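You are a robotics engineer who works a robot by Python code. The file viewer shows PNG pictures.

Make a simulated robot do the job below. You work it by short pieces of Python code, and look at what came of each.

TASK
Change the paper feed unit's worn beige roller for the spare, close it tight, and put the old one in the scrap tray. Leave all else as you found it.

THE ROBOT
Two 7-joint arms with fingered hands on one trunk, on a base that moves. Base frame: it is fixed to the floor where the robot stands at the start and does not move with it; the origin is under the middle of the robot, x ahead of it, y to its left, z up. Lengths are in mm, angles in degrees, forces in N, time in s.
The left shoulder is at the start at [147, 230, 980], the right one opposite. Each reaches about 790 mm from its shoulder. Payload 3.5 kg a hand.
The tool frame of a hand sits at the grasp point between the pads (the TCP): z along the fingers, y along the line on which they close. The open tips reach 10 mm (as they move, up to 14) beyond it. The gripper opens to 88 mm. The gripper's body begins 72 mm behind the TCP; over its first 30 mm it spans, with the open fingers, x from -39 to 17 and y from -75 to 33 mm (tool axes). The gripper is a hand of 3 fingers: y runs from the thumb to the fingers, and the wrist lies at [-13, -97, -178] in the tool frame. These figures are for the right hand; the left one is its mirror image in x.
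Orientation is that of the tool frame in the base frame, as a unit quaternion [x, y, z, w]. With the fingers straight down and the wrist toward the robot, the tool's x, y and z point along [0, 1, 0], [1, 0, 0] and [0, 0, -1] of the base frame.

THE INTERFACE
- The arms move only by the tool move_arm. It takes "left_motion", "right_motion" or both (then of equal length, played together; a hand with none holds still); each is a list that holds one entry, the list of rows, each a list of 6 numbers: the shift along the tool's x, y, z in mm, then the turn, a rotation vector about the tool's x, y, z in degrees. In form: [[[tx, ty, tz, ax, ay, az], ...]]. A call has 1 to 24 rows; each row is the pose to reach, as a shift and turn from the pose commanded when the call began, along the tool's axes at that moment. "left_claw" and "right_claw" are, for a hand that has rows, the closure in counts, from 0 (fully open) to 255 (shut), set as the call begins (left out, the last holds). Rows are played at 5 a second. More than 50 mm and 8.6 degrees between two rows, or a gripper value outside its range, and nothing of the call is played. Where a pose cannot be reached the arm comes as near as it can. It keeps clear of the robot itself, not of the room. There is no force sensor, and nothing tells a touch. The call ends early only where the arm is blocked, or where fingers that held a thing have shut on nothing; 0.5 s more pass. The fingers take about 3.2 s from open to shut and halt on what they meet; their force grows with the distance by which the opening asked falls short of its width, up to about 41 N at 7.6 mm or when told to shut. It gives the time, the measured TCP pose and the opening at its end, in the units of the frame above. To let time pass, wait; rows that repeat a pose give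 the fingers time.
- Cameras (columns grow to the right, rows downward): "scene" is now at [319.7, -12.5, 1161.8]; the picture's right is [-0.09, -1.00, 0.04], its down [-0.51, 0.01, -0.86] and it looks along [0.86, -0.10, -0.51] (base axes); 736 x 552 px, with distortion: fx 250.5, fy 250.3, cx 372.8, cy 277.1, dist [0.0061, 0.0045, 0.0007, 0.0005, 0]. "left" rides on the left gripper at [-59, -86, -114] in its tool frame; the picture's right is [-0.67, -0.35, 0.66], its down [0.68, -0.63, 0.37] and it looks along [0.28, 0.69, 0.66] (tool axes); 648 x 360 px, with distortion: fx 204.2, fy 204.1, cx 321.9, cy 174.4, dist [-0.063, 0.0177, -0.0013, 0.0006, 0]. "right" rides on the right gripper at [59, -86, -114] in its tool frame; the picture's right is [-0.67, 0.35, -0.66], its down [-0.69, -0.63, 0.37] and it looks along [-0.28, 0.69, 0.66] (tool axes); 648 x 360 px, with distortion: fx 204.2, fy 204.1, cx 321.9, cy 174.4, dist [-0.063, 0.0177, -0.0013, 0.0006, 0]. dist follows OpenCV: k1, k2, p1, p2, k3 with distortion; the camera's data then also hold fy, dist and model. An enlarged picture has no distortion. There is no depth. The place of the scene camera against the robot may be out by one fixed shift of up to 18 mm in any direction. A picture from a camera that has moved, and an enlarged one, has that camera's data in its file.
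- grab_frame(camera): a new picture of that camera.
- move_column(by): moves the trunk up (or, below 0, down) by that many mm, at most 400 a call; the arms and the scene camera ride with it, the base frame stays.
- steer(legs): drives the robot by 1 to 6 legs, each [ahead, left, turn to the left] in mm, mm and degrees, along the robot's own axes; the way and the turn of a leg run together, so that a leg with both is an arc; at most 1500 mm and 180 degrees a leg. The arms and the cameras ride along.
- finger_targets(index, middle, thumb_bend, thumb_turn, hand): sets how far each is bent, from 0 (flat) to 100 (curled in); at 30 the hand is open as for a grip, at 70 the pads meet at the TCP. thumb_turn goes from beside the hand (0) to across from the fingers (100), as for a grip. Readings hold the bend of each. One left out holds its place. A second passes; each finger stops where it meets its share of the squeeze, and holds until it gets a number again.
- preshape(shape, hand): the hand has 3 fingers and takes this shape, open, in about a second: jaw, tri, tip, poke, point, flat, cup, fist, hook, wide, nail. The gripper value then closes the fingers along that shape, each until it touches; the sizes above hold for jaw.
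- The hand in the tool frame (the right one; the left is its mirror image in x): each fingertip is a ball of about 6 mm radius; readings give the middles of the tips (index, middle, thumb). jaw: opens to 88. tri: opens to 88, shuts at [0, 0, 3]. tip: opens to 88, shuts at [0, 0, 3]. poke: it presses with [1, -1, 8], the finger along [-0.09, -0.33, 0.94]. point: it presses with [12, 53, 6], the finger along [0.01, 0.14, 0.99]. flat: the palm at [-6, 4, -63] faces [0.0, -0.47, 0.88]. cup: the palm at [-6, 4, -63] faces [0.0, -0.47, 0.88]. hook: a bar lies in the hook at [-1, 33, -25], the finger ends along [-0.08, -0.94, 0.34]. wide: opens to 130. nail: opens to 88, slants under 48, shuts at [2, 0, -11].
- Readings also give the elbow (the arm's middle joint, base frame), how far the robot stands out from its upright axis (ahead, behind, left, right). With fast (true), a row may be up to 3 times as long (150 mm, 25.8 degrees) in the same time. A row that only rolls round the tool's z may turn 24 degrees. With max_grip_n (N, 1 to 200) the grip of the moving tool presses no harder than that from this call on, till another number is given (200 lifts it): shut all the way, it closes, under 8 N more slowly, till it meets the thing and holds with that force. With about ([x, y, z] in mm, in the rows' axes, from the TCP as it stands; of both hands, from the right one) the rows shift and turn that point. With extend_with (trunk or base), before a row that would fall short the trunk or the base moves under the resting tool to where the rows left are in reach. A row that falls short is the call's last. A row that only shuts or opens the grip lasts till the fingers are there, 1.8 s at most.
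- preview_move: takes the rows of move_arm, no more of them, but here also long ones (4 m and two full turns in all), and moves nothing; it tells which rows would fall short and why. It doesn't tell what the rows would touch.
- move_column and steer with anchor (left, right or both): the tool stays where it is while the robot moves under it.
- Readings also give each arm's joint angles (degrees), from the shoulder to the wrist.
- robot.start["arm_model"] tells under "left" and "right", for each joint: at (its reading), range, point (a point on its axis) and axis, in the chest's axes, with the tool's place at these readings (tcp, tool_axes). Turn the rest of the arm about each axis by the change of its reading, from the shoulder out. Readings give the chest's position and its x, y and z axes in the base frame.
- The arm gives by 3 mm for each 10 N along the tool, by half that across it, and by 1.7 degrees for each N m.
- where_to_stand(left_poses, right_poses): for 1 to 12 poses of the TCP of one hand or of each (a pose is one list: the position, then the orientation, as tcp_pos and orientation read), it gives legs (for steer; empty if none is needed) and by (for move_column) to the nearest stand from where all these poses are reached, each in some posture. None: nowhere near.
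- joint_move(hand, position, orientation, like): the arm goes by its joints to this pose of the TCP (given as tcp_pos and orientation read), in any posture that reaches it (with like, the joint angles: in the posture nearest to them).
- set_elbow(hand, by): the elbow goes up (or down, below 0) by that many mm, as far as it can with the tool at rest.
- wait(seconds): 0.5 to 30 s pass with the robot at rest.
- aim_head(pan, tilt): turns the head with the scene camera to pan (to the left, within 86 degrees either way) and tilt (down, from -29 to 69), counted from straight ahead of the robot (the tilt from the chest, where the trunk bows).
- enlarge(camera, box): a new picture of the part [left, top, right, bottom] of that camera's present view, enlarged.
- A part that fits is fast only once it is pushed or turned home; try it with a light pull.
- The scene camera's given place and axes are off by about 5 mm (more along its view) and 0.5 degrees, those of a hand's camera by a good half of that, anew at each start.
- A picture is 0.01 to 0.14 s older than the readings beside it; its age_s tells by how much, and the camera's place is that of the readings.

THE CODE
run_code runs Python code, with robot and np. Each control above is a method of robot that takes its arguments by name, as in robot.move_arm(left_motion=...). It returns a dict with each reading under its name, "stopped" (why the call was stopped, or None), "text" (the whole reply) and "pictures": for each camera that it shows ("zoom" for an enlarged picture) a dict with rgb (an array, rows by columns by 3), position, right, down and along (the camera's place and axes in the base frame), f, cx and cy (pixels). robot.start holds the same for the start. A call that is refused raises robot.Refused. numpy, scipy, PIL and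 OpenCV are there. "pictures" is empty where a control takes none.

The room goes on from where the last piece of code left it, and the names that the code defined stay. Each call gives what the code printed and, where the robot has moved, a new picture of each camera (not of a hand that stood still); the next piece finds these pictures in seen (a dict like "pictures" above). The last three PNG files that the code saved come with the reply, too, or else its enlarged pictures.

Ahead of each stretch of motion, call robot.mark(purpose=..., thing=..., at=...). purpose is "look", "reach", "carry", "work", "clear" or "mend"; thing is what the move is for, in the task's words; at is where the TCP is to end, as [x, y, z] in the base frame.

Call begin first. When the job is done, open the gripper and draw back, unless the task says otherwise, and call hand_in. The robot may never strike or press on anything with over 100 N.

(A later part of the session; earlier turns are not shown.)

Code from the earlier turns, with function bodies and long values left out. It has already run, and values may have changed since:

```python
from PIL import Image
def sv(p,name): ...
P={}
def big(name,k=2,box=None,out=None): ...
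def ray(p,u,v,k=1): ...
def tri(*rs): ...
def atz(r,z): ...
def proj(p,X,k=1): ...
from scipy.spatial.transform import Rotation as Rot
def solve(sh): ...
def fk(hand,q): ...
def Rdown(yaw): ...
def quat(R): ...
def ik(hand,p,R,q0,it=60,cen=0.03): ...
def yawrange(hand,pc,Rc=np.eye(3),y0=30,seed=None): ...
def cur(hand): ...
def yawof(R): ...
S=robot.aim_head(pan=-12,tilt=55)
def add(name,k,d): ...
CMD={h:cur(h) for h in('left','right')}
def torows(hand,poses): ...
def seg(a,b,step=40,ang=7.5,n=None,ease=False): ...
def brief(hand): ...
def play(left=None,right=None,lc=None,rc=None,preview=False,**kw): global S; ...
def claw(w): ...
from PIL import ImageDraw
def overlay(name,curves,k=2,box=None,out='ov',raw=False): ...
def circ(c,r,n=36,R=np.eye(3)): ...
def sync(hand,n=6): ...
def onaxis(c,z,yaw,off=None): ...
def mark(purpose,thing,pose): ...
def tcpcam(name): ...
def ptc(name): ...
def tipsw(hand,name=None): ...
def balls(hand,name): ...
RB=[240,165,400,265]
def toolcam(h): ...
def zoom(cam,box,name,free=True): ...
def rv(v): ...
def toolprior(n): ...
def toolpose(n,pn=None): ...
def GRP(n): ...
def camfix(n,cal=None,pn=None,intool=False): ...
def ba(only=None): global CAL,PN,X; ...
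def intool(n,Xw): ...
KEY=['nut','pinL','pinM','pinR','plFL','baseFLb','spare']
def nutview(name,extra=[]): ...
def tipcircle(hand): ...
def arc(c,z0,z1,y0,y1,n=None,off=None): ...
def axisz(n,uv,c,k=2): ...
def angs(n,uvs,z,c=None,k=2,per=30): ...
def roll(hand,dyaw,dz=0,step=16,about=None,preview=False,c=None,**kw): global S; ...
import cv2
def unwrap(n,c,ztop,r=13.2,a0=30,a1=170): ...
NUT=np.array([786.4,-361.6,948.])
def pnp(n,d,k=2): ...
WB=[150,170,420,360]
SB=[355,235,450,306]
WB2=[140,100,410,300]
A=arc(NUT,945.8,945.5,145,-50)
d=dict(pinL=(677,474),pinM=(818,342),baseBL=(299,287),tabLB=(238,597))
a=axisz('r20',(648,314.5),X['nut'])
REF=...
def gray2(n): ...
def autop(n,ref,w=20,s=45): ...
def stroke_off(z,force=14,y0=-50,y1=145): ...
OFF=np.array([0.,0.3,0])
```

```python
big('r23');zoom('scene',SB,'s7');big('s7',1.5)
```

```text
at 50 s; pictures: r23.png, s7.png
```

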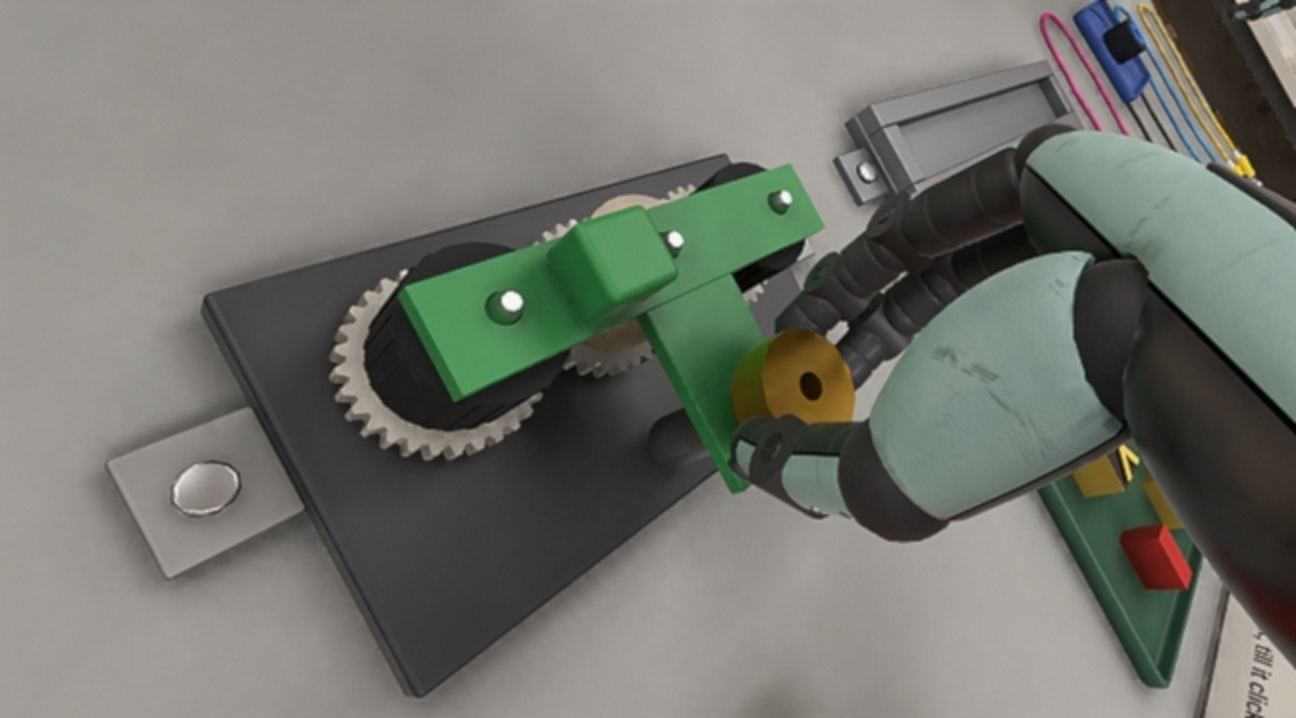

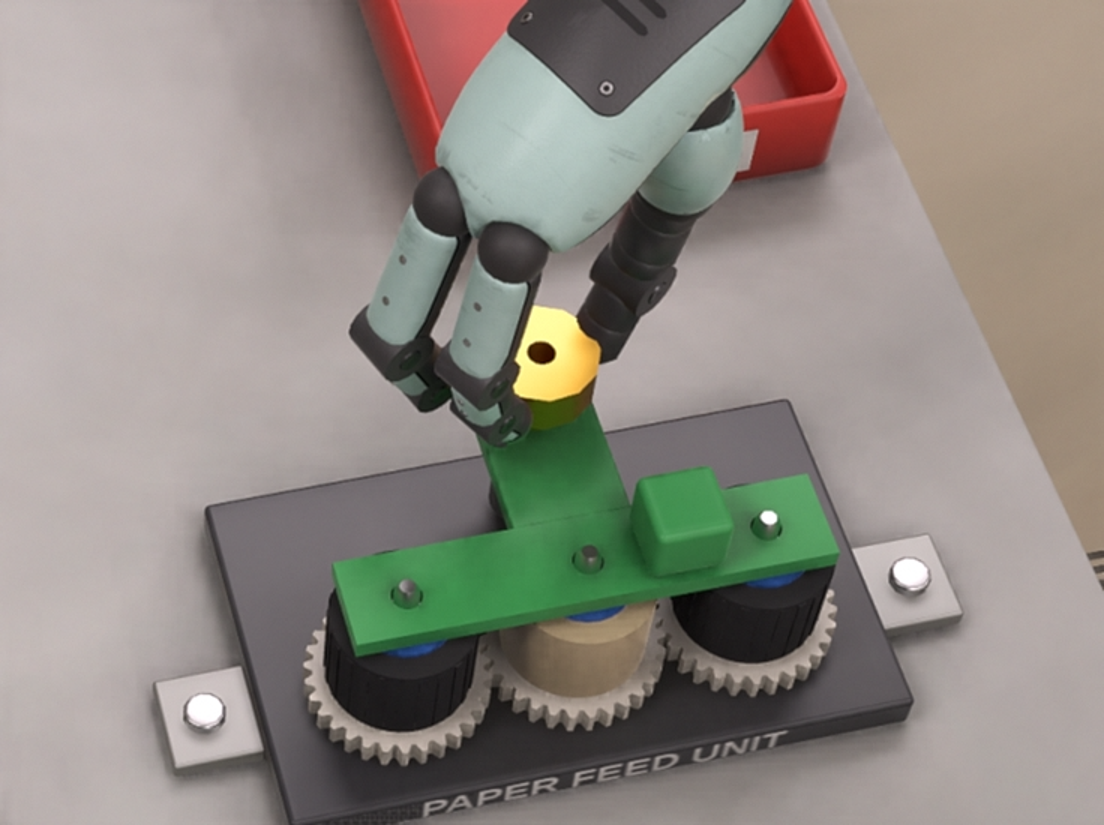

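```python
d=dict(pinR=(512,301),pinM=(676,239),pinL=(786,198),baseFR=(210,296),baseBR=(420,695),baseFL=(727,155),tabRF=(108,464),tabRB=(169,576))
REF['r23']=d;add('r23',2,d);pnp('r23',d);a=axisz('r22',(641.5,317.5),X['nut']);print(a,intool('r22',a[0]))
add('r23',2,dict(blkFR=(576,228),blkFL=(640,206),blkBL=(677,271),blkBR=(620,298)))
def hole(n,k=2,guess=(645,320)):
    g=cv2.resize(P[n]['rgb'],None,fx=2,fy=2,interpolation=cv2.INTER_CUBIC)[...,0].astype(float)
    u,v=guess;w=g[v-60:v+60,u-55:u+55];w=cv2.GaussianBlur(w,(0,0),1.5)
    m=(w<0.7*np.median(w)).astype(np.uint8);nn,lab,st,ce=cv2.connectedComponentsWithStats(m)
    i=min([i for i in range(1,nn) if st[i,4]>500],key=lambda i:np.linalg.norm(ce[i]-[55,60]))
    return ce[i]+[u-55,v-60],st[i,4]
print(hole('r22'),hole('r20'),hole('r10'),hole('r5'))
```

```text
r23 tool [ 786.02 -362.2   946.32] 124.78 [-0.0033  0.005  -1.    ] res px 2.6
(array([ 786.21, -361.58,  949.78]), 0.27) [-0.51  0.42 -3.46]
(array([640.73354517, 317.02178847]), np.int32(2203)) (array([647.40388087, 314.18095668]), np.int32(2216)) (array([656.78335658, 334.38679684]), np.int32(2151)) (array([639.27637315, 318.52223191]), np.int32(2294))
at 50 s; pictures: none, as the robot has not moved
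```

```python
def back(z,y0=-50,w=40,thing='thumb nut: unscrew'):
    mark('work',thing,onaxis(NUT,z,y0))
    play(right=[CMD['right']],rc=claw(w))
    if S['right_grip_width']<32: play(right=[CMD['right']],rc=claw(w))
    dy=y0-yawof(CMD['right'][1]);dz=z-CMD['right'][0][2]
    assert roll('right',dy,dz,preview=True)
    try: roll('right',dy,dz)
    except robot.Refused as e:
        print('refused',e);roll('right',dy,0)
cnt=[30]
def nutz(ref,box,show=False):
    cnt[0]+=2;a,b='r%d'%cnt[0],'r%d'%(cnt[0]+1)
    zoom('right',RB,a,free=False);zoom('right',box,b,free=False);autop(b,ref)
    h,ar=hole(a);x=axisz(a,h,X['nut']);print('NUT',a,h.round(1),ar,x,intool(a,x[0]))
    if show: big(a)
    return x[0][2],toolpose(a)[0][2]
back(945.8)
nutz('r21',WB)
stroke_off(945.6,y1=125)
nutz('r23',WB2,True)
```

```text
right t 51.7 stop None pos [ 787.  -360.2  949.6] yaw 125.0 z [-0.001  0.004 -1.   ] cmd [ 786.6 -361.8  948.7] 125.0 w 37.7 
  tips [[5.3, 25.6, 3.9], [-9.7, 26.8, 3.2], [0.0, -25.9, 3.1]] bend [51.0, 52.0, 54.0, 100.0] 
  q [52.1, 45.3, -57.1, 71.9, 134.1, -92.0, -62.3] elbow [631.2, -606.4, 1187.8] chest [282.3, -261.8, 1300.0]
every row is in reach
right t 54.8 stop None pos [ 785.8 -361.3  947.1] yaw -50.4 z [-0.002  0.006 -1.   ] cmd [ 786.2 -361.4  945.8] -50.0 w 38.1 
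  tips [[5.3, 25.6, 3.9], [-9.7, 26.8, 3.2], [0.0, -25.9, 3.1]] bend [51.0, 52.0, 54.0, 100.0] 
  q [28.1, 14.6, -30.4, 97.6, 51.8, -151.7, 150.8] elbow [536.3, -505.6, 1050.2] chest [281.9, -260.7, 1299.2]
matched ['pinL', 'pinM', 'baseBL', 'tabLB']
r33 tool [ 786.47 -359.82  946.46] -50.33 [-0.0019  0.0064 -1.    ] res px 1.1
NUT r32 [643.2 319.7] 2217 (array([ 786.16, -361.6 ,  948.91]), -0.32) [-1.37  1.15 -2.46]
right t 56.7 stop None pos [ 786.7 -360.7  945.8] yaw -50.0 z [-0.001  0.004 -1.   ] cmd [ 786.2 -361.4  945.6] -50.0 w 18.0 
  tips [[5.4, 14.4, 4.4], [-10.1, 15.1, 2.9], [1.5, -16.3, 1.6]] bend [61.0, 62.0, 61.0, 100.0] 
  q [27.6, 13.7, -29.7, 97.6, 49.8, -151.1, 149.1] elbow [530.2, -502.5, 1047.9] chest [283.0, -260.7, 1299.8]
every row is in reach
right t 61.5 stop None pos [ 785.7 -362.6  947.3] yaw 124.9 z [-0.001  0.004 -1.   ] cmd [ 786.6 -361.8  949.3] 125.0 w 16.8 
  tips [[5.4, 14.4, 4.4], [-8.7, 14.8, 3.3], [1.5, -16.3, 1.6]] bend [61.0, 62.0, 61.0, 100.0] 
  q [52.0, 45.7, -57.6, 72.4, 134.1, -91.4, -62.3] elbow [628.1, -607.5, 1187.2] chest [282.0, -263.6, 1299.0]
matched ['pinR', 'pinM', 'pinL', 'baseFR', 'baseBR', 'baseFL', 'tabRF', 'tabRB']
r35 tool [ 785.11 -362.75  947.69] 124.85 [-0.0034  0.0019 -1.    ] res px 2.3
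NUT r34 [641.4 327. ] 2108 (array([ 786.23, -361.57,  950.06]), 0.25) [-1.59  0.34 -2.37]
at 61 s; pictures: scene, r34.png
```

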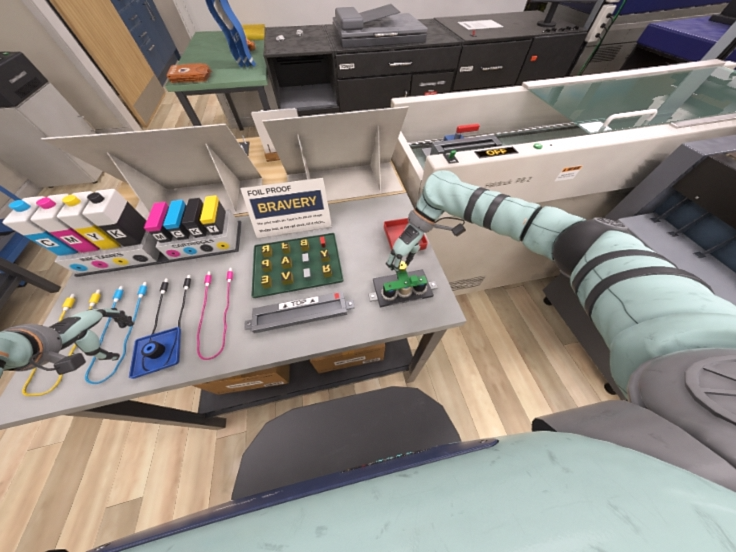

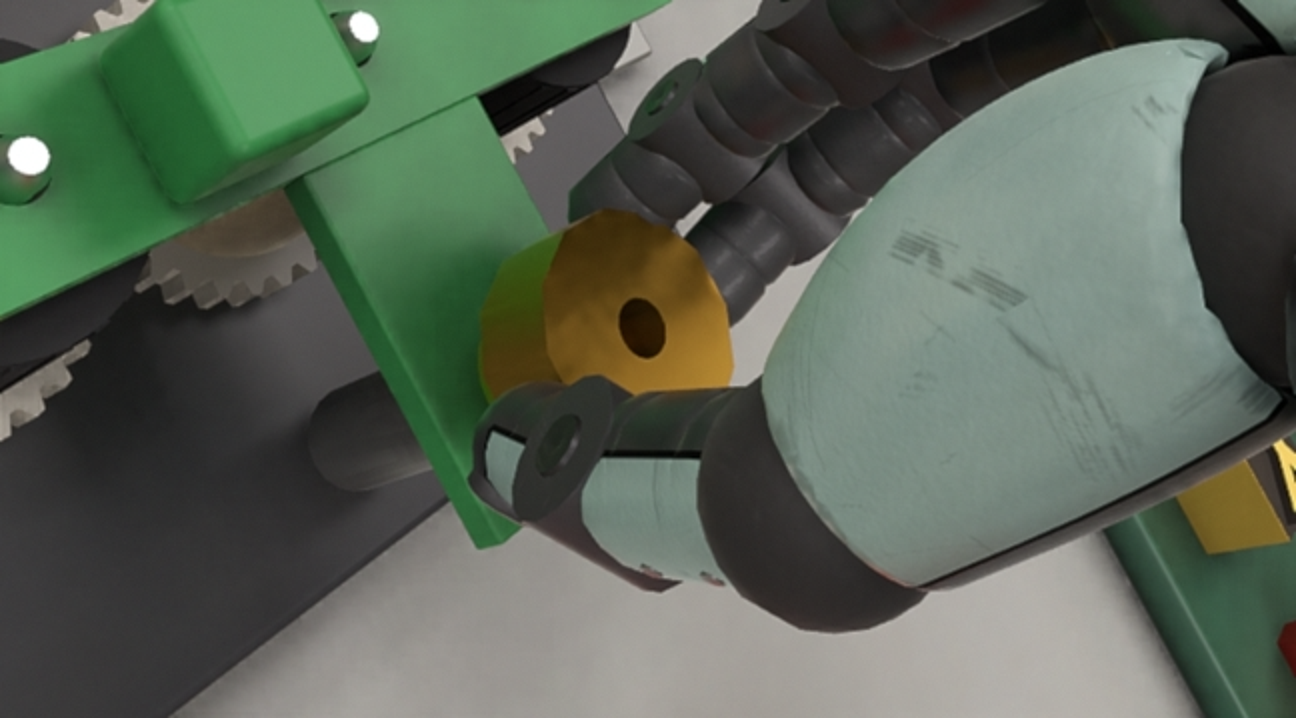

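```python
def turn(dyaw,zfun,step=12,preview=False,hand='right',about=None,**kw):
    global S
    about=OFF if about is None else np.array(about)
    n=min(24,int(np.ceil(abs(dyaw)/step*1.15)));t=np.arange(1,n+1)/n;t=0.7*t+0.3*(3*t*t-2*t**3)
    rows=[[0,0,float(-zfun(a)),0,0,float(-dyaw*a)] for a in t]
    a={hand+'_motion':[rows],'about':[float(v) for v in about]}
    if preview: return robot.preview_move(**a)['text'].startswith('every')
    S=robot.move_arm(**a,**kw)
    p,R=CMD[hand];R2=R@rv([0,0,-dyaw]);CMD[hand]=(p+R@about+R@[0,0,-zfun(1)]-R2@about,R2);brief(hand)
    extra=[l for l in S['text'].split('\n') if l.split(':')[0] not in S]
    if extra: print('NOTE',extra)
    assert S['stopped'] is None and abs((yawof(cur(hand)[1])-yawof(R2)+180)%360-180)<4
def stroke_off(z,force=14,y0=-50):
    mark('work','thumb nut: unscrew',onaxis(NUT,z+3.5,145))
    play(right=[onaxis(NUT,z,y0)]*5,rc=255,max_grip_n=force)
    zf=lambda a:0.5*a+3*max(0,(a-0.88)/0.12)
    for y1 in(155,145,135,125):
        if turn(y1-y0,zf,preview=True) and turn(y1-y0+8,zf,preview=True): break
    turn(y1-y0,zf);return y1
back(945.4)
nutz('r21',WB)
y1=stroke_off(945.4)
nutz('r23' if y1<135 else 'r19',WB2,True);big('r%d'%(cnt[0]+1))
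```

```text
right t 62.8 stop None pos [ 786.3 -361.5  950.7] yaw 124.9 z [ 0.001  0.003 -1.   ] cmd [ 786.6 -361.8  949.3] 125.0 w 39.6 
  tips [[5.2, 26.9, 3.2], [-8.8, 26.7, 4.0], [0.4, -27.3, 3.0]] bend [51.0, 51.0, 52.0, 100.0] 
  q [52.3, 45.8, -57.5, 72.6, 134.1, -91.5, -62.2] elbow [629.1, -607.4, 1189.7] chest [281.6, -261.7, 1299.0]
every row is in reach
right t 65.9 stop None pos [ 786.3 -359.7  946. ] yaw -50.1 z [-0.     0.006 -1.   ] cmd [ 786.2 -361.4  945.4] -50.0 w 39.7 
  tips [[5.0, 26.6, 2.9], [-8.8, 26.7, 4.0], [0.4, -27.3, 3.0]] bend [52.0, 51.0, 52.0, 100.0] 
  q [28.1, 14.7, -30.7, 97.6, 51.3, -151.1, 150.5] elbow [536.3, -509.1, 1050.4] chest [281.1, -259.3, 1299.7]
matched ['pinL', 'pinM', 'baseBL', 'tabLB']
r37 tool [ 786.6  -359.37  945.61] -50.17 [ 0.0004  0.0055 -1.    ] res px 0.5
NUT r36 [655.  317.5] 2209 (array([ 786.1 , -361.61,  949.41]), -0.38) [-1.8   1.39 -3.81]
right t 68.0 stop None pos [ 786.6 -360.7  945.8] yaw -49.9 z [-0.003  0.003 -1.   ] cmd [ 786.2 -361.4  945.4] -50.0 w 19.0 
  tips [[6.2, 15.8, 3.3], [-8.2, 14.8, 2.8], [0.7, -15.7, 1.5]] bend [61.0, 61.0, 61.0, 100.0] 
  q [28.2, 14.7, -30.8, 97.4, 51.3, -151.3, 150.4] elbow [533.1, -508.5, 1047.1] chest [282.8, -262.0, 1299.8]
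right t 72.4 stop None pos [ 786.6 -363.9  947.4] yaw 154.7 z [-0.004  0.002 -1.   ] cmd [ 786.7 -361.7  948.9] 155.0 w 19.5 
  tips [[4.5, 16.3, 3.3], [-9.2, 16.1, 3.2], [0.1, -15.5, 2.1]] bend [62.0, 61.0, 61.0, 100.0] 
  q [59.7, 37.5, -63.4, 59.0, 143.9, -114.3, -78.7] elbow [655.3, -555.6, 1201.5] chest [283.2, -262.5, 1299.6]
matched ['pinR', 'baseFR', 'baseBR', 'tabRF', 'tabRB']
r39 tool [ 786.24 -363.65  946.36] 154.55 [-0.0047  0.0002 -1.    ] res px 3.1
NUT r38 [655.3 316.6] 2211 (array([ 785.95, -361.88,  950.74]), 0.61) [-1.46  1.04 -4.38]
at 72 s; pictures: scene, right, r38.png, r39.png
```

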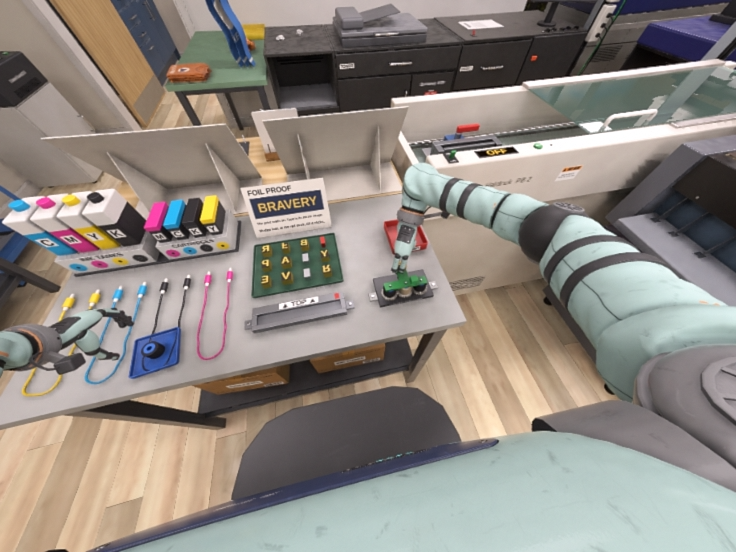

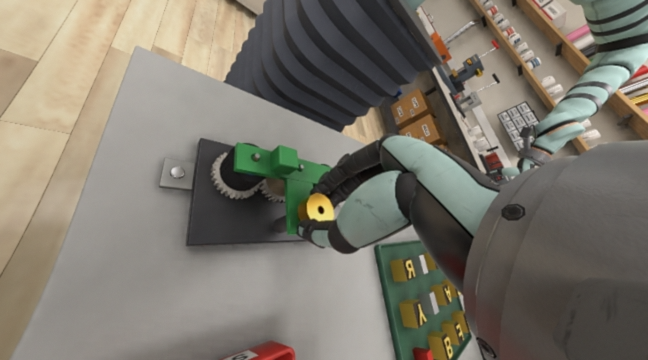

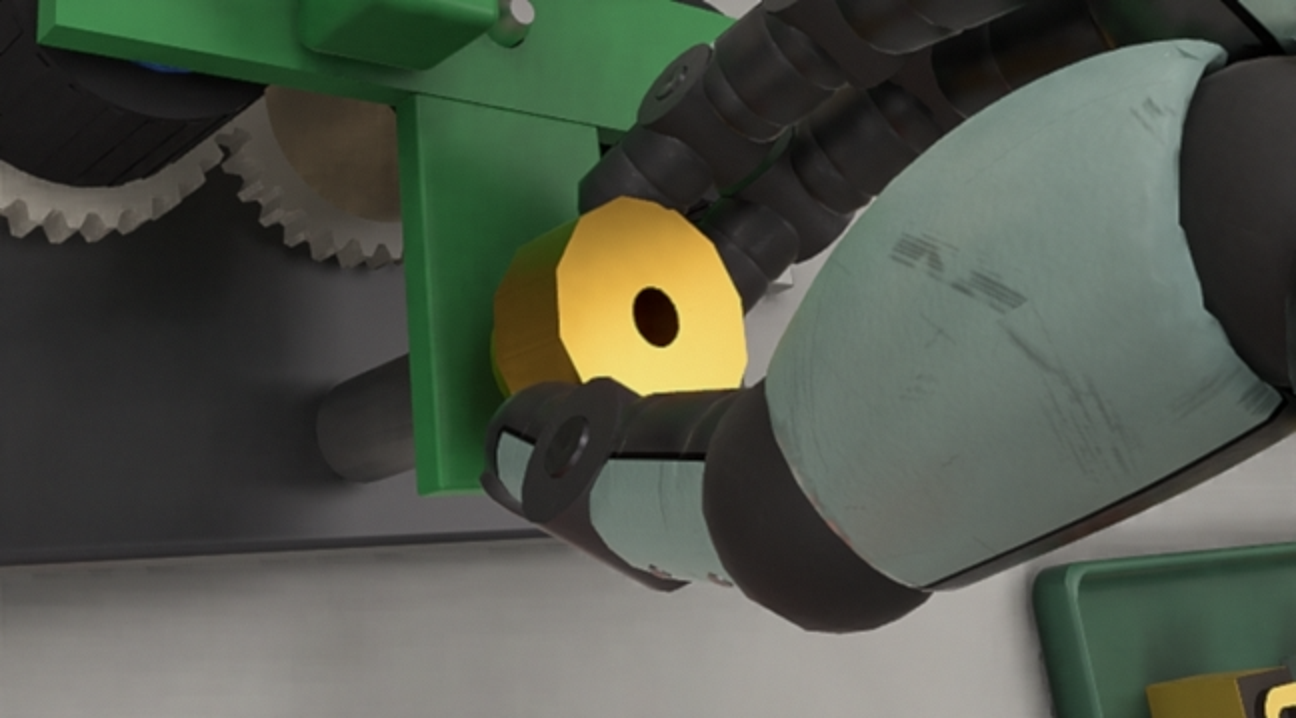

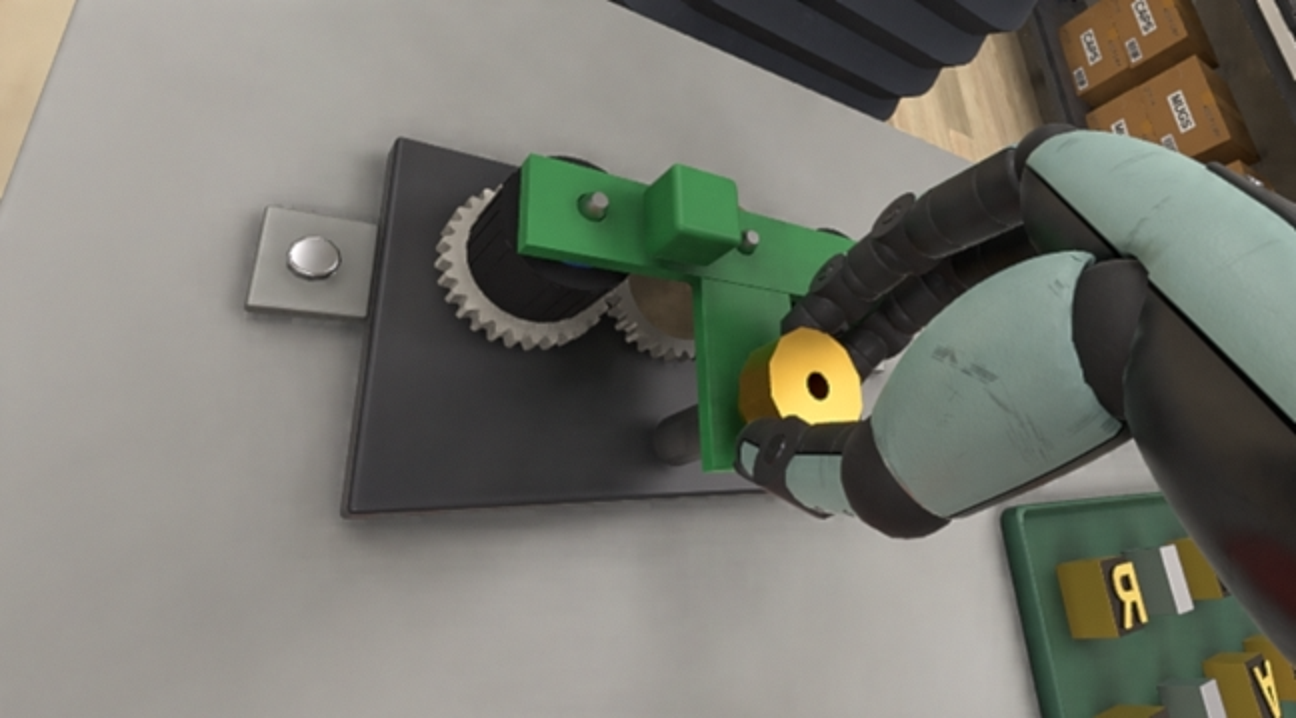

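```python
REF['r39']=dict(pinR=(599,200),pinM=(752,238),baseFR=(400,138),baseBR=(350,513),tabRF=(268,207),tabRB=(247,308))
pnp('r39',REF['r39']);last=axisz('r38',hole('r38')[0],X['nut'])[0][2];print(last)
zg=945.4;TOT=[195,195,175,175,205]
for i in range(2):
    zg+=0.6
    back(zg);nutz('r21',WB)
    y1=stroke_off(zg);TOT.append(y1+50)
    z,hz=nutz({125:'r23',135:'r19',145:'r19',155:'r39'}[y1],WB2,True)
    print('RISE',z-last,'lag',CMD['right'][0][2]-hz)
    if z-last>1.2 or CMD['right'][0][2]-hz<1.0: break
    last=z
```

```text
r39 tool [ 786.49 -363.54  946.72] 154.6 [-0.0042 -0.0001 -1.    ] res px 1.7
951.07
right t 73.7 stop None pos [ 787.9 -360.8  949.4] yaw 154.8 z [ 0.  0. -1.] cmd [ 786.7 -361.7  948.9] 155.0 w 38.5 
  tips [[4.8, 25.9, 3.2], [-10.3, 25.7, 3.7], [-0.2, -26.4, 2.8]] bend [51.0, 51.0, 54.0, 100.0] 
  q [59.9, 37.4, -63.3, 59.0, 144.1, -114.6, -78.3] elbow [652.8, -556.0, 1199.1] chest [283.4, -262.0, 1299.4]
every row is in reach
right t 77.3 stop None pos [ 786.9 -361.2  946.5] yaw -50.1 z [ 0.001  0.004 -1.   ] cmd [ 786.2 -361.4  946. ] -50.0 w 38.7 
  tips [[4.8, 25.9, 3.2], [-9.3, 25.9, 3.5], [-0.2, -26.4, 2.8]] bend [51.0, 51.0, 54.0, 100.0] 
  q [30.3, 18.4, -34.4, 97.8, 58.5, -152.9, 156.6] elbow [550.5, -526.0, 1059.4] chest [282.5, -261.1, 1298.9]
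matched ['pinL', 'pinM', 'baseBL', 'tabLB']
r41 tool [ 787.06 -360.07  946.3 ] -50.08 [ 0.0011  0.0046 -1.    ] res px 0.7
NUT r40 [651.2 322.6] 2236 (array([ 786.15, -361.6 ,  950.05]), -0.33) [-1.66  0.58 -3.76]
right t 79.5 stop None pos [ 787.  -361.1  946.1] yaw -50.0 z [-0.001  0.004 -1.   ] cmd [ 786.2 -361.4  946. ] -50.0 w 19.2 
  tips [[4.2, 14.4, 2.6], [-10.3, 13.9, 3.3], [-0.5, -17.1, 2.0]] bend [62.0, 63.0, 60.0, 100.0] 
  q [30.3, 18.4, -34.5, 97.8, 58.5, -152.9, 156.5] elbow [550.5, -526.0, 1059.4] chest [282.9, -261.3, 1298.9]
right t 83.9 stop None pos [ 785.5 -362.7  947.5] yaw 154.7 z [-0.     0.004 -1.   ] cmd [ 786.7 -361.7  949.5] 155.0 w 18.8 
  tips [[5.5, 16.5, 4.0], [-9.2, 13.4, 3.1], [-0.1, -15.5, 2.2]] bend [61.0, 62.0, 60.0, 100.0] 
  q [60.1, 37.9, -64.4, 59.5, 144.2, -113.1, -79.1] elbow [651.1, -556.3, 1199.1] chest [282.9, -261.6, 1299.3]
matched ['pinR', 'pinM', 'baseFR', 'baseBR', 'tabRF', 'tabRB']
r43 tool [ 786.26 -362.38  947.7 ] 154.52 [-0.001   0.0025 -1.    ] res px 1.9
NUT r42 [644.9 317.3] 2230 (array([ 786.21, -361.73,  951.71]), 0.31) [-0.57  0.33 -4.01]
RISE 0.6399999999999864 lag 1.8006569561252945
right t 85.2 stop None pos [ 786.7 -361.1  950.8] yaw 155.1 z [ 0.001  0.003 -1.   ] cmd [ 786.7 -361.7  949.5] 155.0 w 39.2 
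  tips [[4.6, 24.6, 4.4], [-10.5, 25.5, 3.4], [0.2, -27.7, 1.5]] bend [51.0, 52.0, 52.0, 100.0] 
  q [60.3, 37.8, -64.3, 59.5, 144.6, -113.9, -78.8] elbow [651.8, -558.5, 1201.5] chest [283.0, -261.6, 1299.4]
every row is in reach
right t 88.9 stop None pos [ 785.9 -361.9  946.2] yaw -50.2 z [ 0.003 -0.001 -1.   ] cmd [ 786.2 -361.4  946.6] -50.0 w 39.7 
  tips [[4.6, 24.6, 4.4], [-10.5, 25.5, 3.4], [0.2, -27.7, 1.5]] bend [51.0, 52.0, 51.0, 100.0] 
  q [31.8, 20.3, -37.1, 97.8, 62.7, -154.2, 160.8] elbow [559.4, -528.7, 1068.1] chest [282.1, -262.1, 1300.2]
matched ['pinL', 'pinM', 'baseBL', 'tabLB']
r45 tool [ 786.8  -360.66  946.96] -50.24 [ 0.0032 -0.0003 -1.    ] res px 0.7
NUT r44 [646.3 321.8] 2232 (array([ 786.09, -361.61,  950.62]), -0.39) [-1.15  0.29 -3.66]
right t 91.6 stop None pos [ 785.8 -361.4  946.2] yaw -50.0 z [ 0.001 -0.002 -1.   ] cmd [ 786.2 -361.4  946.6] -50.0 w 19.5 
  tips [[5.0, 14.8, 3.2], [-8.5, 15.2, 3.5], [-0.4, -16.0, 2.2]] bend [62.0, 61.0, 61.0, 100.0] 
  q [31.7, 20.2, -37.1, 97.8, 62.7, -154.5, 160.8] elbow [554.4, -528.1, 1066.6] chest [282.5, -262.1, 1300.2]
right t 96.0 stop None pos [ 786.2 -363.7  948.4] yaw 154.9 z [-0.001  0.002 -1.   ] cmd [ 786.7 -361.7  950.1] 155.0 w 20.2 
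  tips [[5.5, 16.0, 2.6], [-10.0, 16.0, 4.9], [-0.4, -14.5, 1.3]] bend [62.0, 61.0, 60.0, 100.0] 
  q [61.2, 38.2, -66.4, 59.2, 145.5, -112.5, -80.1] elbow [654.1, -557.7, 1206.2] chest [282.7, -262.6, 1298.4]
matched ['pinR', 'pinM', 'baseFR', 'baseBR', 'tabRF', 'tabRB']
r47 tool [ 786.5  -363.42  948.5 ] 154.83 [-0.0017  0.0009 -1.    ] res px 1.7
NUT r46 [650.5 317. ] 2191 (array([ 786.1 , -361.79,  952.27]), 0.43) [-1.31  1.06 -3.76]
RISE 0.5599999999999454 lag 1.5961609410858273
at 96 s; pictures: scene, r42.png, r46.png
```

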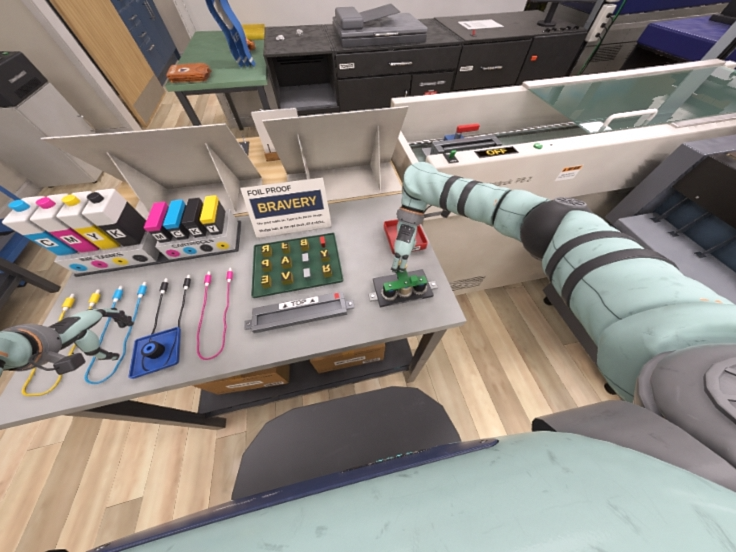

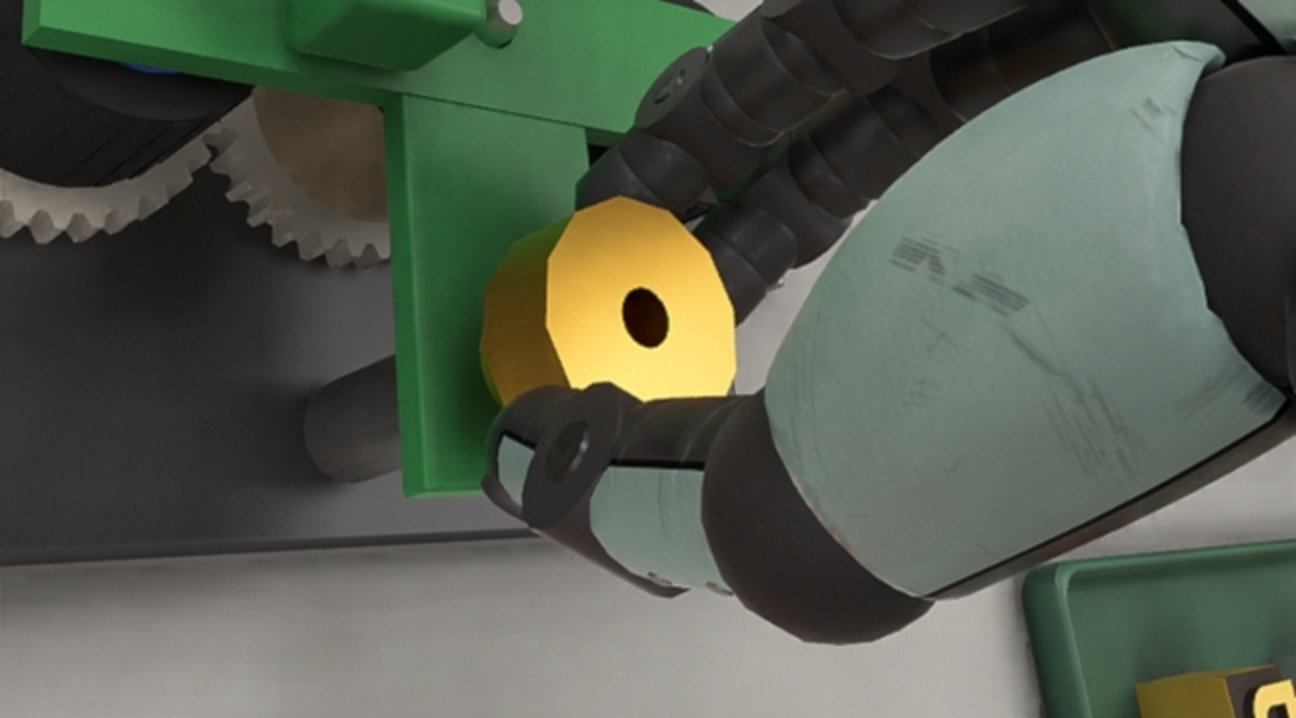

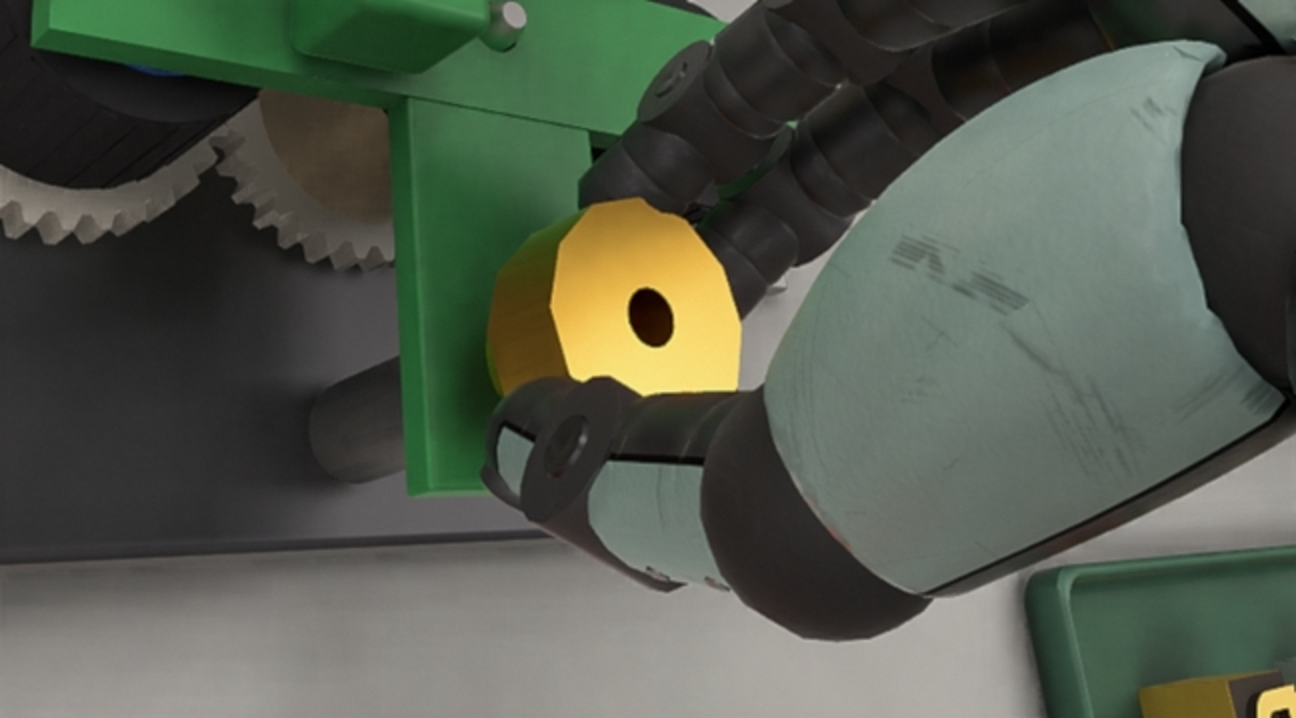

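```python
for i in range(3):
    zg+=0.6
    back(zg);nutz('r21',WB)
    y1=stroke_off(zg);TOT.append(y1+50)
    z,hz=nutz({125:'r23',135:'r19',145:'r19',155:'r39'}[y1],WB2,True)
    print('RISE',z-last,'lag',CMD['right'][0][2]-hz)
    if z-last>1.0 or z-last<0.25 or CMD['right'][0][2]-hz<0.8: break
    last=z
```

```text
right t 97.5 stop None pos [ 787.9 -362.6  951. ] yaw 155.0 z [-0.003  0.001 -1.   ] cmd [ 786.7 -361.7  950.1] 155.0 w 40.3 
  tips [[5.3, 26.3, 3.1], [-8.5, 26.2, 3.8], [0.1, -27.2, 1.5]] bend [51.0, 51.0, 50.0, 100.0] 
  q [61.4, 38.0, -66.3, 59.2, 145.7, -112.9, -79.7] elbow [654.5, -556.1, 1202.4] chest [283.0, -261.5, 1299.8]
every row is in reach
right t 101.1 stop None pos [ 787.3 -361.4  948. ] yaw -50.1 z [ 0.005  0.004 -1.   ] cmd [ 786.2 -361.4  947.2] -50.0 w 40.0 
  tips [[5.3, 26.3, 3.1], [-8.5, 26.2, 3.8], [0.1, -27.2, 1.5]] bend [52.0, 51.0, 50.0, 100.0] 
  q [34.6, 24.1, -41.6, 98.1, 68.6, -153.5, 165.7] elbow [571.6, -540.3, 1082.1] chest [281.4, -261.7, 1298.6]
matched ['pinL', 'pinM', 'baseBL', 'tabLB']
r49 tool [ 787.58 -359.68  947.35] -50.13 [ 0.0053  0.0047 -1.    ] res px 1.1
NUT r48 [656.3 326.6] 2214 (array([ 786.1 , -361.61,  951.26]), -0.38) [-2.35  0.53 -3.93]
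right t 103.2 stop None pos [ 787.2 -361.8  947.5] yaw -50.0 z [ 0.001  0.003 -1.   ] cmd [ 786.2 -361.4  947.2] -50.0 w 18.3 
  tips [[5.3, 14.7, 3.3], [-9.0, 14.5, 2.7], [0.7, -17.6, 2.9]] bend [61.0, 62.0, 61.0, 100.0] 
  q [34.7, 24.1, -41.7, 98.0, 68.6, -153.6, 165.6] elbow [571.6, -541.3, 1078.3] chest [281.5, -262.2, 1298.6]
right t 107.7 stop None pos [ 788.  -359.9  950.9] yaw 154.9 z [-0.002 -0.004 -1.   ] cmd [ 786.7 -361.7  950.7] 155.0 w 17.3 
  tips [[4.9, 15.2, 4.4], [-9.2, 15.7, 4.3], [-0.5, -18.0, 2.1]] bend [61.0, 62.0, 61.0, 100.0] 
  q [62.6, 38.6, -69.0, 59.5, 146.8, -110.8, -80.8] elbow [658.1, -554.5, 1212.6] chest [283.4, -262.1, 1299.2]
matched ['pinR', 'pinM', 'baseFR', 'baseBR', 'tabRF', 'tabRB']
r51 tool [ 787.55 -359.95  950.97] 154.73 [-0.0031 -0.0034 -1.    ] res px 1.4
NUT r50 [658.5 319.7] 2147 (array([ 788.9 , -360.19,  958.28]), -2.79) [-0.33 -1.31 -7.32]
RISE 6.009999999999991 lag -0.26666279466098786
at 108 s; pictures: scene, right, r50.png
```

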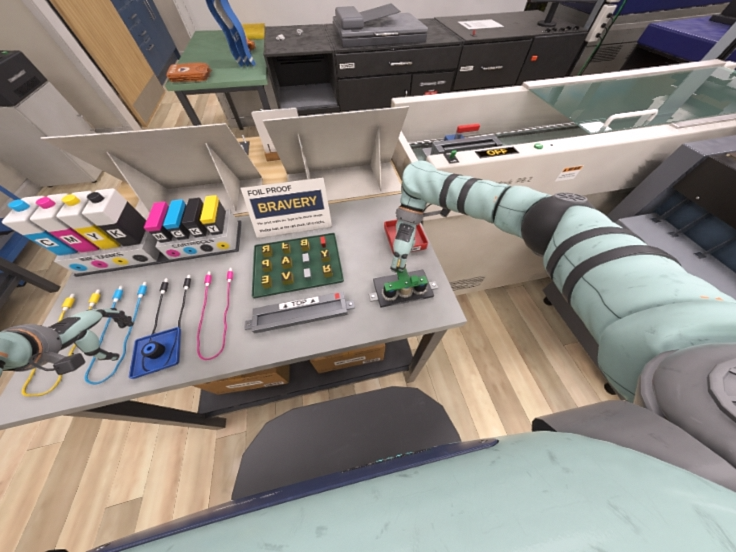

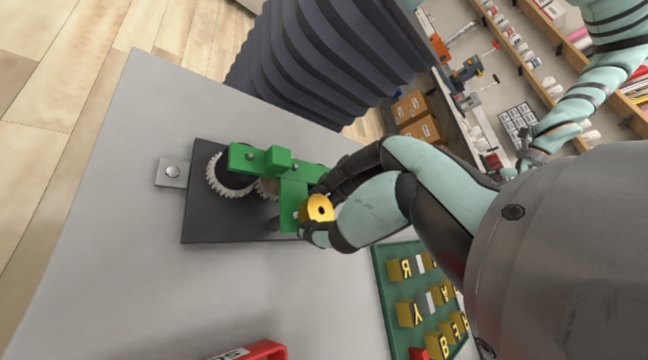

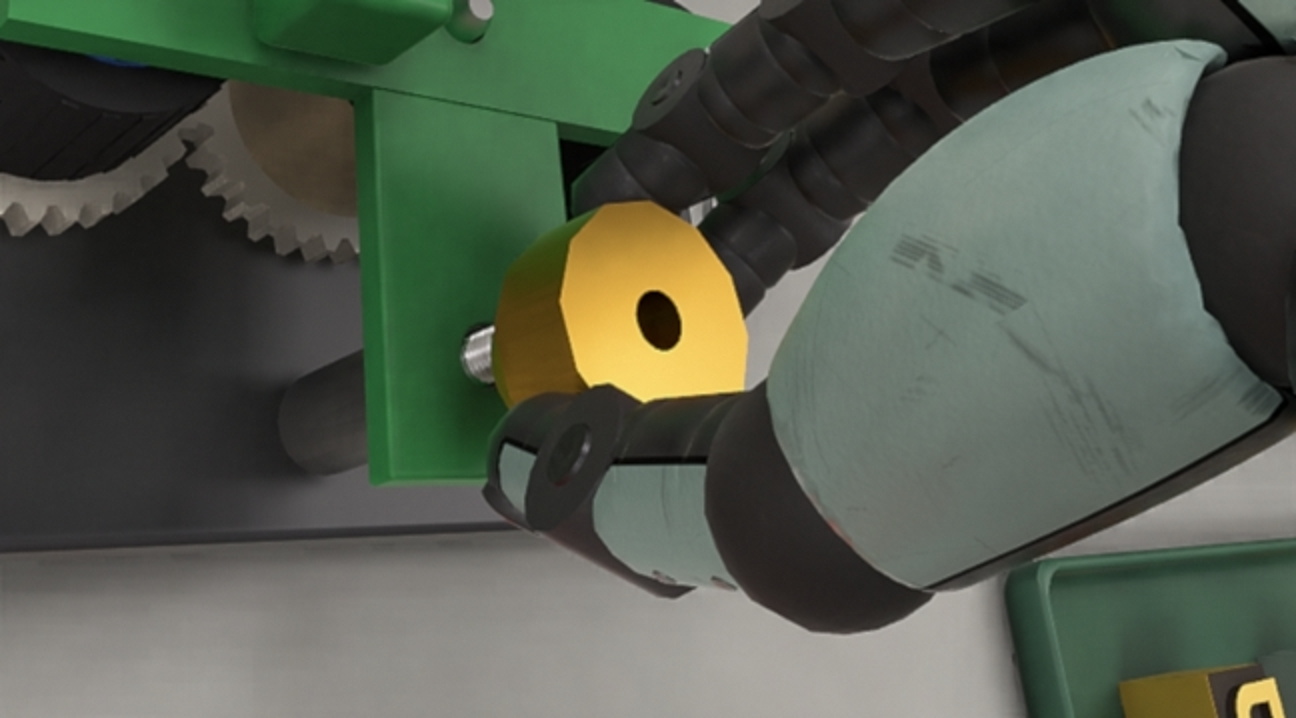

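```python
zoom('scene',[290,200,480,342],'s8')
def topmap(n,z,x0,x1,y0,y1,s=2.0,out='map',grid=50):
    xs=np.arange(x1,x0,-1/s);ys=np.arange(y1,y0,-1/s);Y,Xg=np.meshgrid(ys,xs)
    uv=proj(camfix(n),np.stack([Xg,Y,0*Y+z],-1)).astype(np.float32)
    im=Image.fromarray(cv2.remap(P[n]['rgb'],uv[...,0],uv[...,1],cv2.INTER_CUBIC));d=ImageDraw.Draw(im)
    for x in range(int(np.ceil(x0/grid)*grid),int(x1)+1,grid):
        d.text((2,(x1-x)*s),str(x),fill=(0,0,255))
        for y in range(int(np.ceil(y0/grid)*grid),int(y1)+1,grid):
            d.ellipse([(y1-y)*s-1.5,(x1-x)*s-1.5,(y1-y)*s+1.5,(x1-x)*s+1.5],fill=(0,0,255));d.text(((y1-y)*s,2),str(y),fill=(0,0,255))
    im.save(out+'.png')
topmap('s8',881,570,1030,-540,-100)
add('r39',2,REF['r39']);add('r39',2,dict(blkFR=(676,163),blkFL=(736,180),blkBL=(742,240),blkBR=(680,231)))
ba(KEY+['blkFR','blkFL','blkBL','blkBR','tabLF','baseFL','baseBR'])
```

```text
cost 110.7 n 281
[[11.3  -0.69  4.87  0.18 -0.11 -0.22]
 [-0.4  -0.49 -2.32 -0.27  0.04  0.33]
 [ 1.87 -3.74  3.49 -0.35 -0.06  0.24]]
[0.54 0.43 0.62 0.1  0.09 0.09 0.69 0.68 0.94 0.13 0.15 0.12]
l4 tool [587.8 224.4 985.9] -cmd [ 0.36 -0.42  0.18] [-0.    0.07  0.  ]
r21 tool [ 786.  -360.5  945.4] -cmd [-0.24  0.97 -0.14] [-0.09  0.18  0.08]
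r6 tool [ 786.7 -362.7  943.5] -cmd [-0.66 -1.71 -0.28] [ 0.07  0.04 -0.13]
r11 tool [ 788.4 -358.8  945.8] -cmd [0.32 1.12 0.39] [ 0.1   0.11 -0.14]
r3 tool [ 783.6 -360.2  976.7] -cmd [ 0.28 -0.98  0.12] [-0.3  -0.23  0.02]
nut [ 786.5 -361.8  948. ] [0.3 0.3 0.8]
pinL [ 735.  -329.   933.1] [0.3 0.3 0.8]
pinM [ 743.2 -370.1  933.2] [0.2 0.3 0.8]
pinR [ 751.2 -411.5  933.3] [0.3 0.3 0.8]
plFL [ 722.6 -317.4  928.9] [0.3 0.3 0.8]
baseFL [ 698.8 -303.3  890. ] [0.3 0.3 0.8]
baseFLb [ 699.  -303.4  881.4] [0.4 0.4 0.9]
spare [594.8 226.4 910.1] [1.1 1.2 1.9]
baseBR [ 814.8 -432.   889.6] [0.3 0.3 0.9]
tabLF [ 716.7 -277.1  885.2] [0.3 0.3 0.8]
blkBL [ 754.1 -381.1  944.8] [0.3 0.4 0.8]
blkBR [ 757.8 -396.8  945. ] [0.3 0.4 0.9]
blkFR [ 741.8 -400.5  944.7] [0.3 0.3 0.8]
blkFL [ 738. -384.  944.] [0.3 0.4 0.8]
at 108 s; pictures: map.png
```

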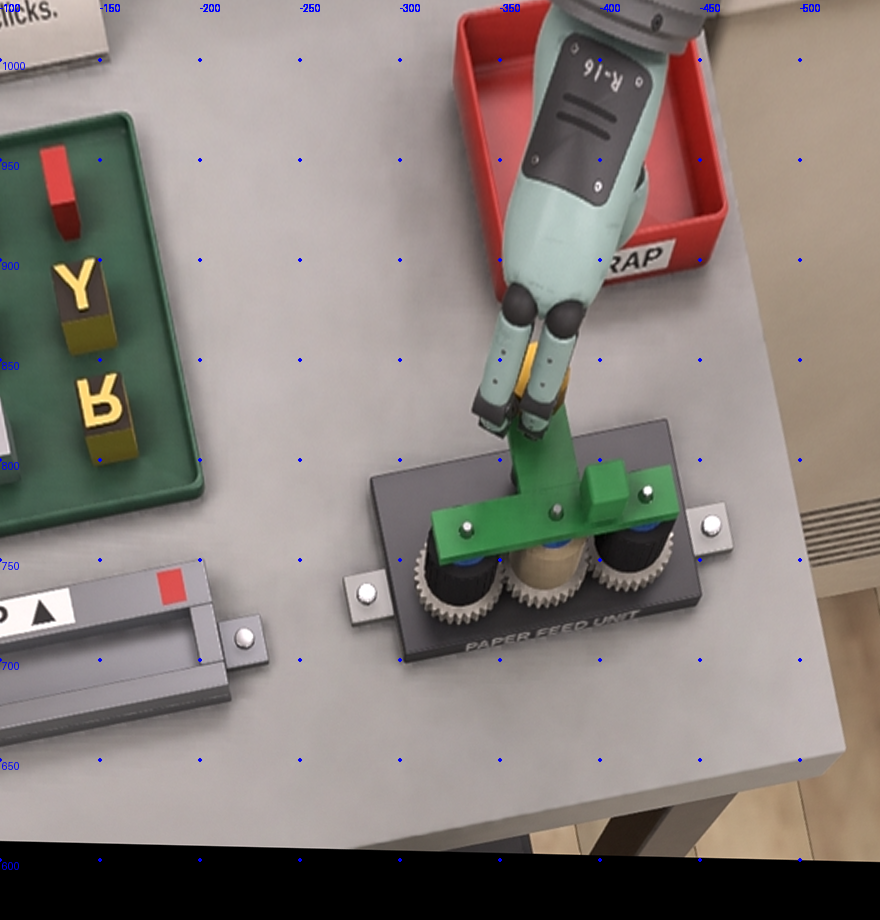

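```python
from scipy.interpolate import CubicSpline
def flow(a,b,up,down,top=None,step=35,ang=7.8,v0=7,v1=5,n=None):
    """lift straight by up, sweep over on a rounded path, come straight down by down"""
    (p0,R0),(p1,R1)=a,b;p0=np.array(p0,float);p1=np.array(p1,float)
    A=p0+[0,0,up];D=p1+[0,0,down];top=max(A[2],D[2])+15 if top is None else top
    B=np.r_[A[:2],top] if up>0 else A+(np.r_[D[:2],top]-A)/2;C=np.r_[D[:2],top] if down>0 else D+(np.r_[A[:2],top]-D)/2
    t=np.linspace(0,1,200)[:,None];bez=(1-t)**3*A+3*(1-t)**2*t*B+3*(1-t)*t*t*C+t**3*D
    pts_=np.vstack([np.linspace(p0,A,30),bez,np.linspace(D,p1,30)]);w=np.r_[np.zeros(30),t[:,0],np.ones(30)]
    r=Rot.from_matrix(R0.T@R1).as_rotvec(degrees=True)
    ds=np.linalg.norm(np.diff(pts_,axis=0),axis=1);s=np.cumsum(ds)
    v=np.minimum(step,np.minimum(v0+0.6*s,v1+0.6*(s[-1]-s)))
    T=np.r_[0,np.cumsum(np.maximum(ds/v,np.diff(w)*np.linalg.norm(r)/ang)+1e-9)]
    n=n or int(np.ceil(T[-1]));tt=np.linspace(0,T[-1],n+1)[1:]
    return [(np.array([np.interp(x,T,pts_[:,i]) for i in range(3)]),R0@rv(r*np.interp(x,T,w))) for x in tt]
def ok(left=None,right=None):
    a={}
    if left and right:
        n=max(len(left),len(right));left=left+[left[-1]]*(n-len(left));right=right+[right[-1]]*(n-len(right))
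    if left:a['left_motion']=[torows('left',left)]
    if right:a['right_motion']=[torows('right',right)]
    t=robot.preview_move(**a)['text'];print(len(left or right),[l for l in t.split('\n') if 'fingertips at' not in l]);return t.startswith('every')
TAB=881.3;NP=np.array([775.,-243.])
g=onaxis(NP,896.0,130,[-2.3,0.8,0])
A=flow(CMD['right'],g,12,50,top=980)
print(np.array([a[0] for a in A]).round(0))
if ok(right=A):
    mark('carry','thumb nut',g);play(right=A)
    zoom('right',RB,'r52',free=False);big('r52')
    zoom('scene',[335,235,440,314],'s9');big('s9',1.5)
```

```text
[[ 787. -362.  960.]
 [ 785. -350.  971.]
 [ 782. -320.  974.]
 [ 778. -286.  972.]
 [ 775. -254.  960.]
 [ 774. -245.  933.]
 [ 774. -245.  913.]
 [ 774. -245.  902.]
 [ 774. -245.  896.]]
9 ['every row is in reach']
right t 110.0 stop None pos [ 774.5 -244.1  897. ] yaw 130.2 z [-0.001 -0.003 -1.   ] cmd [ 773.8 -245.1  896. ] 130.0 w 17.2 
  tips [[4.9, 15.2, 4.4], [-10.1, 13.6, 4.2], [0.0, -17.3, 3.6]] bend [61.0, 62.0, 61.0, 100.0] 
  q [60.4, 26.2, -70.5, 54.5, 133.8, -82.6, -70.0] elbow [652.5, -501.0, 1177.6] chest [281.2, -261.0, 1298.5]
at 110 s; pictures: scene, right, r52.png, s9.png
```

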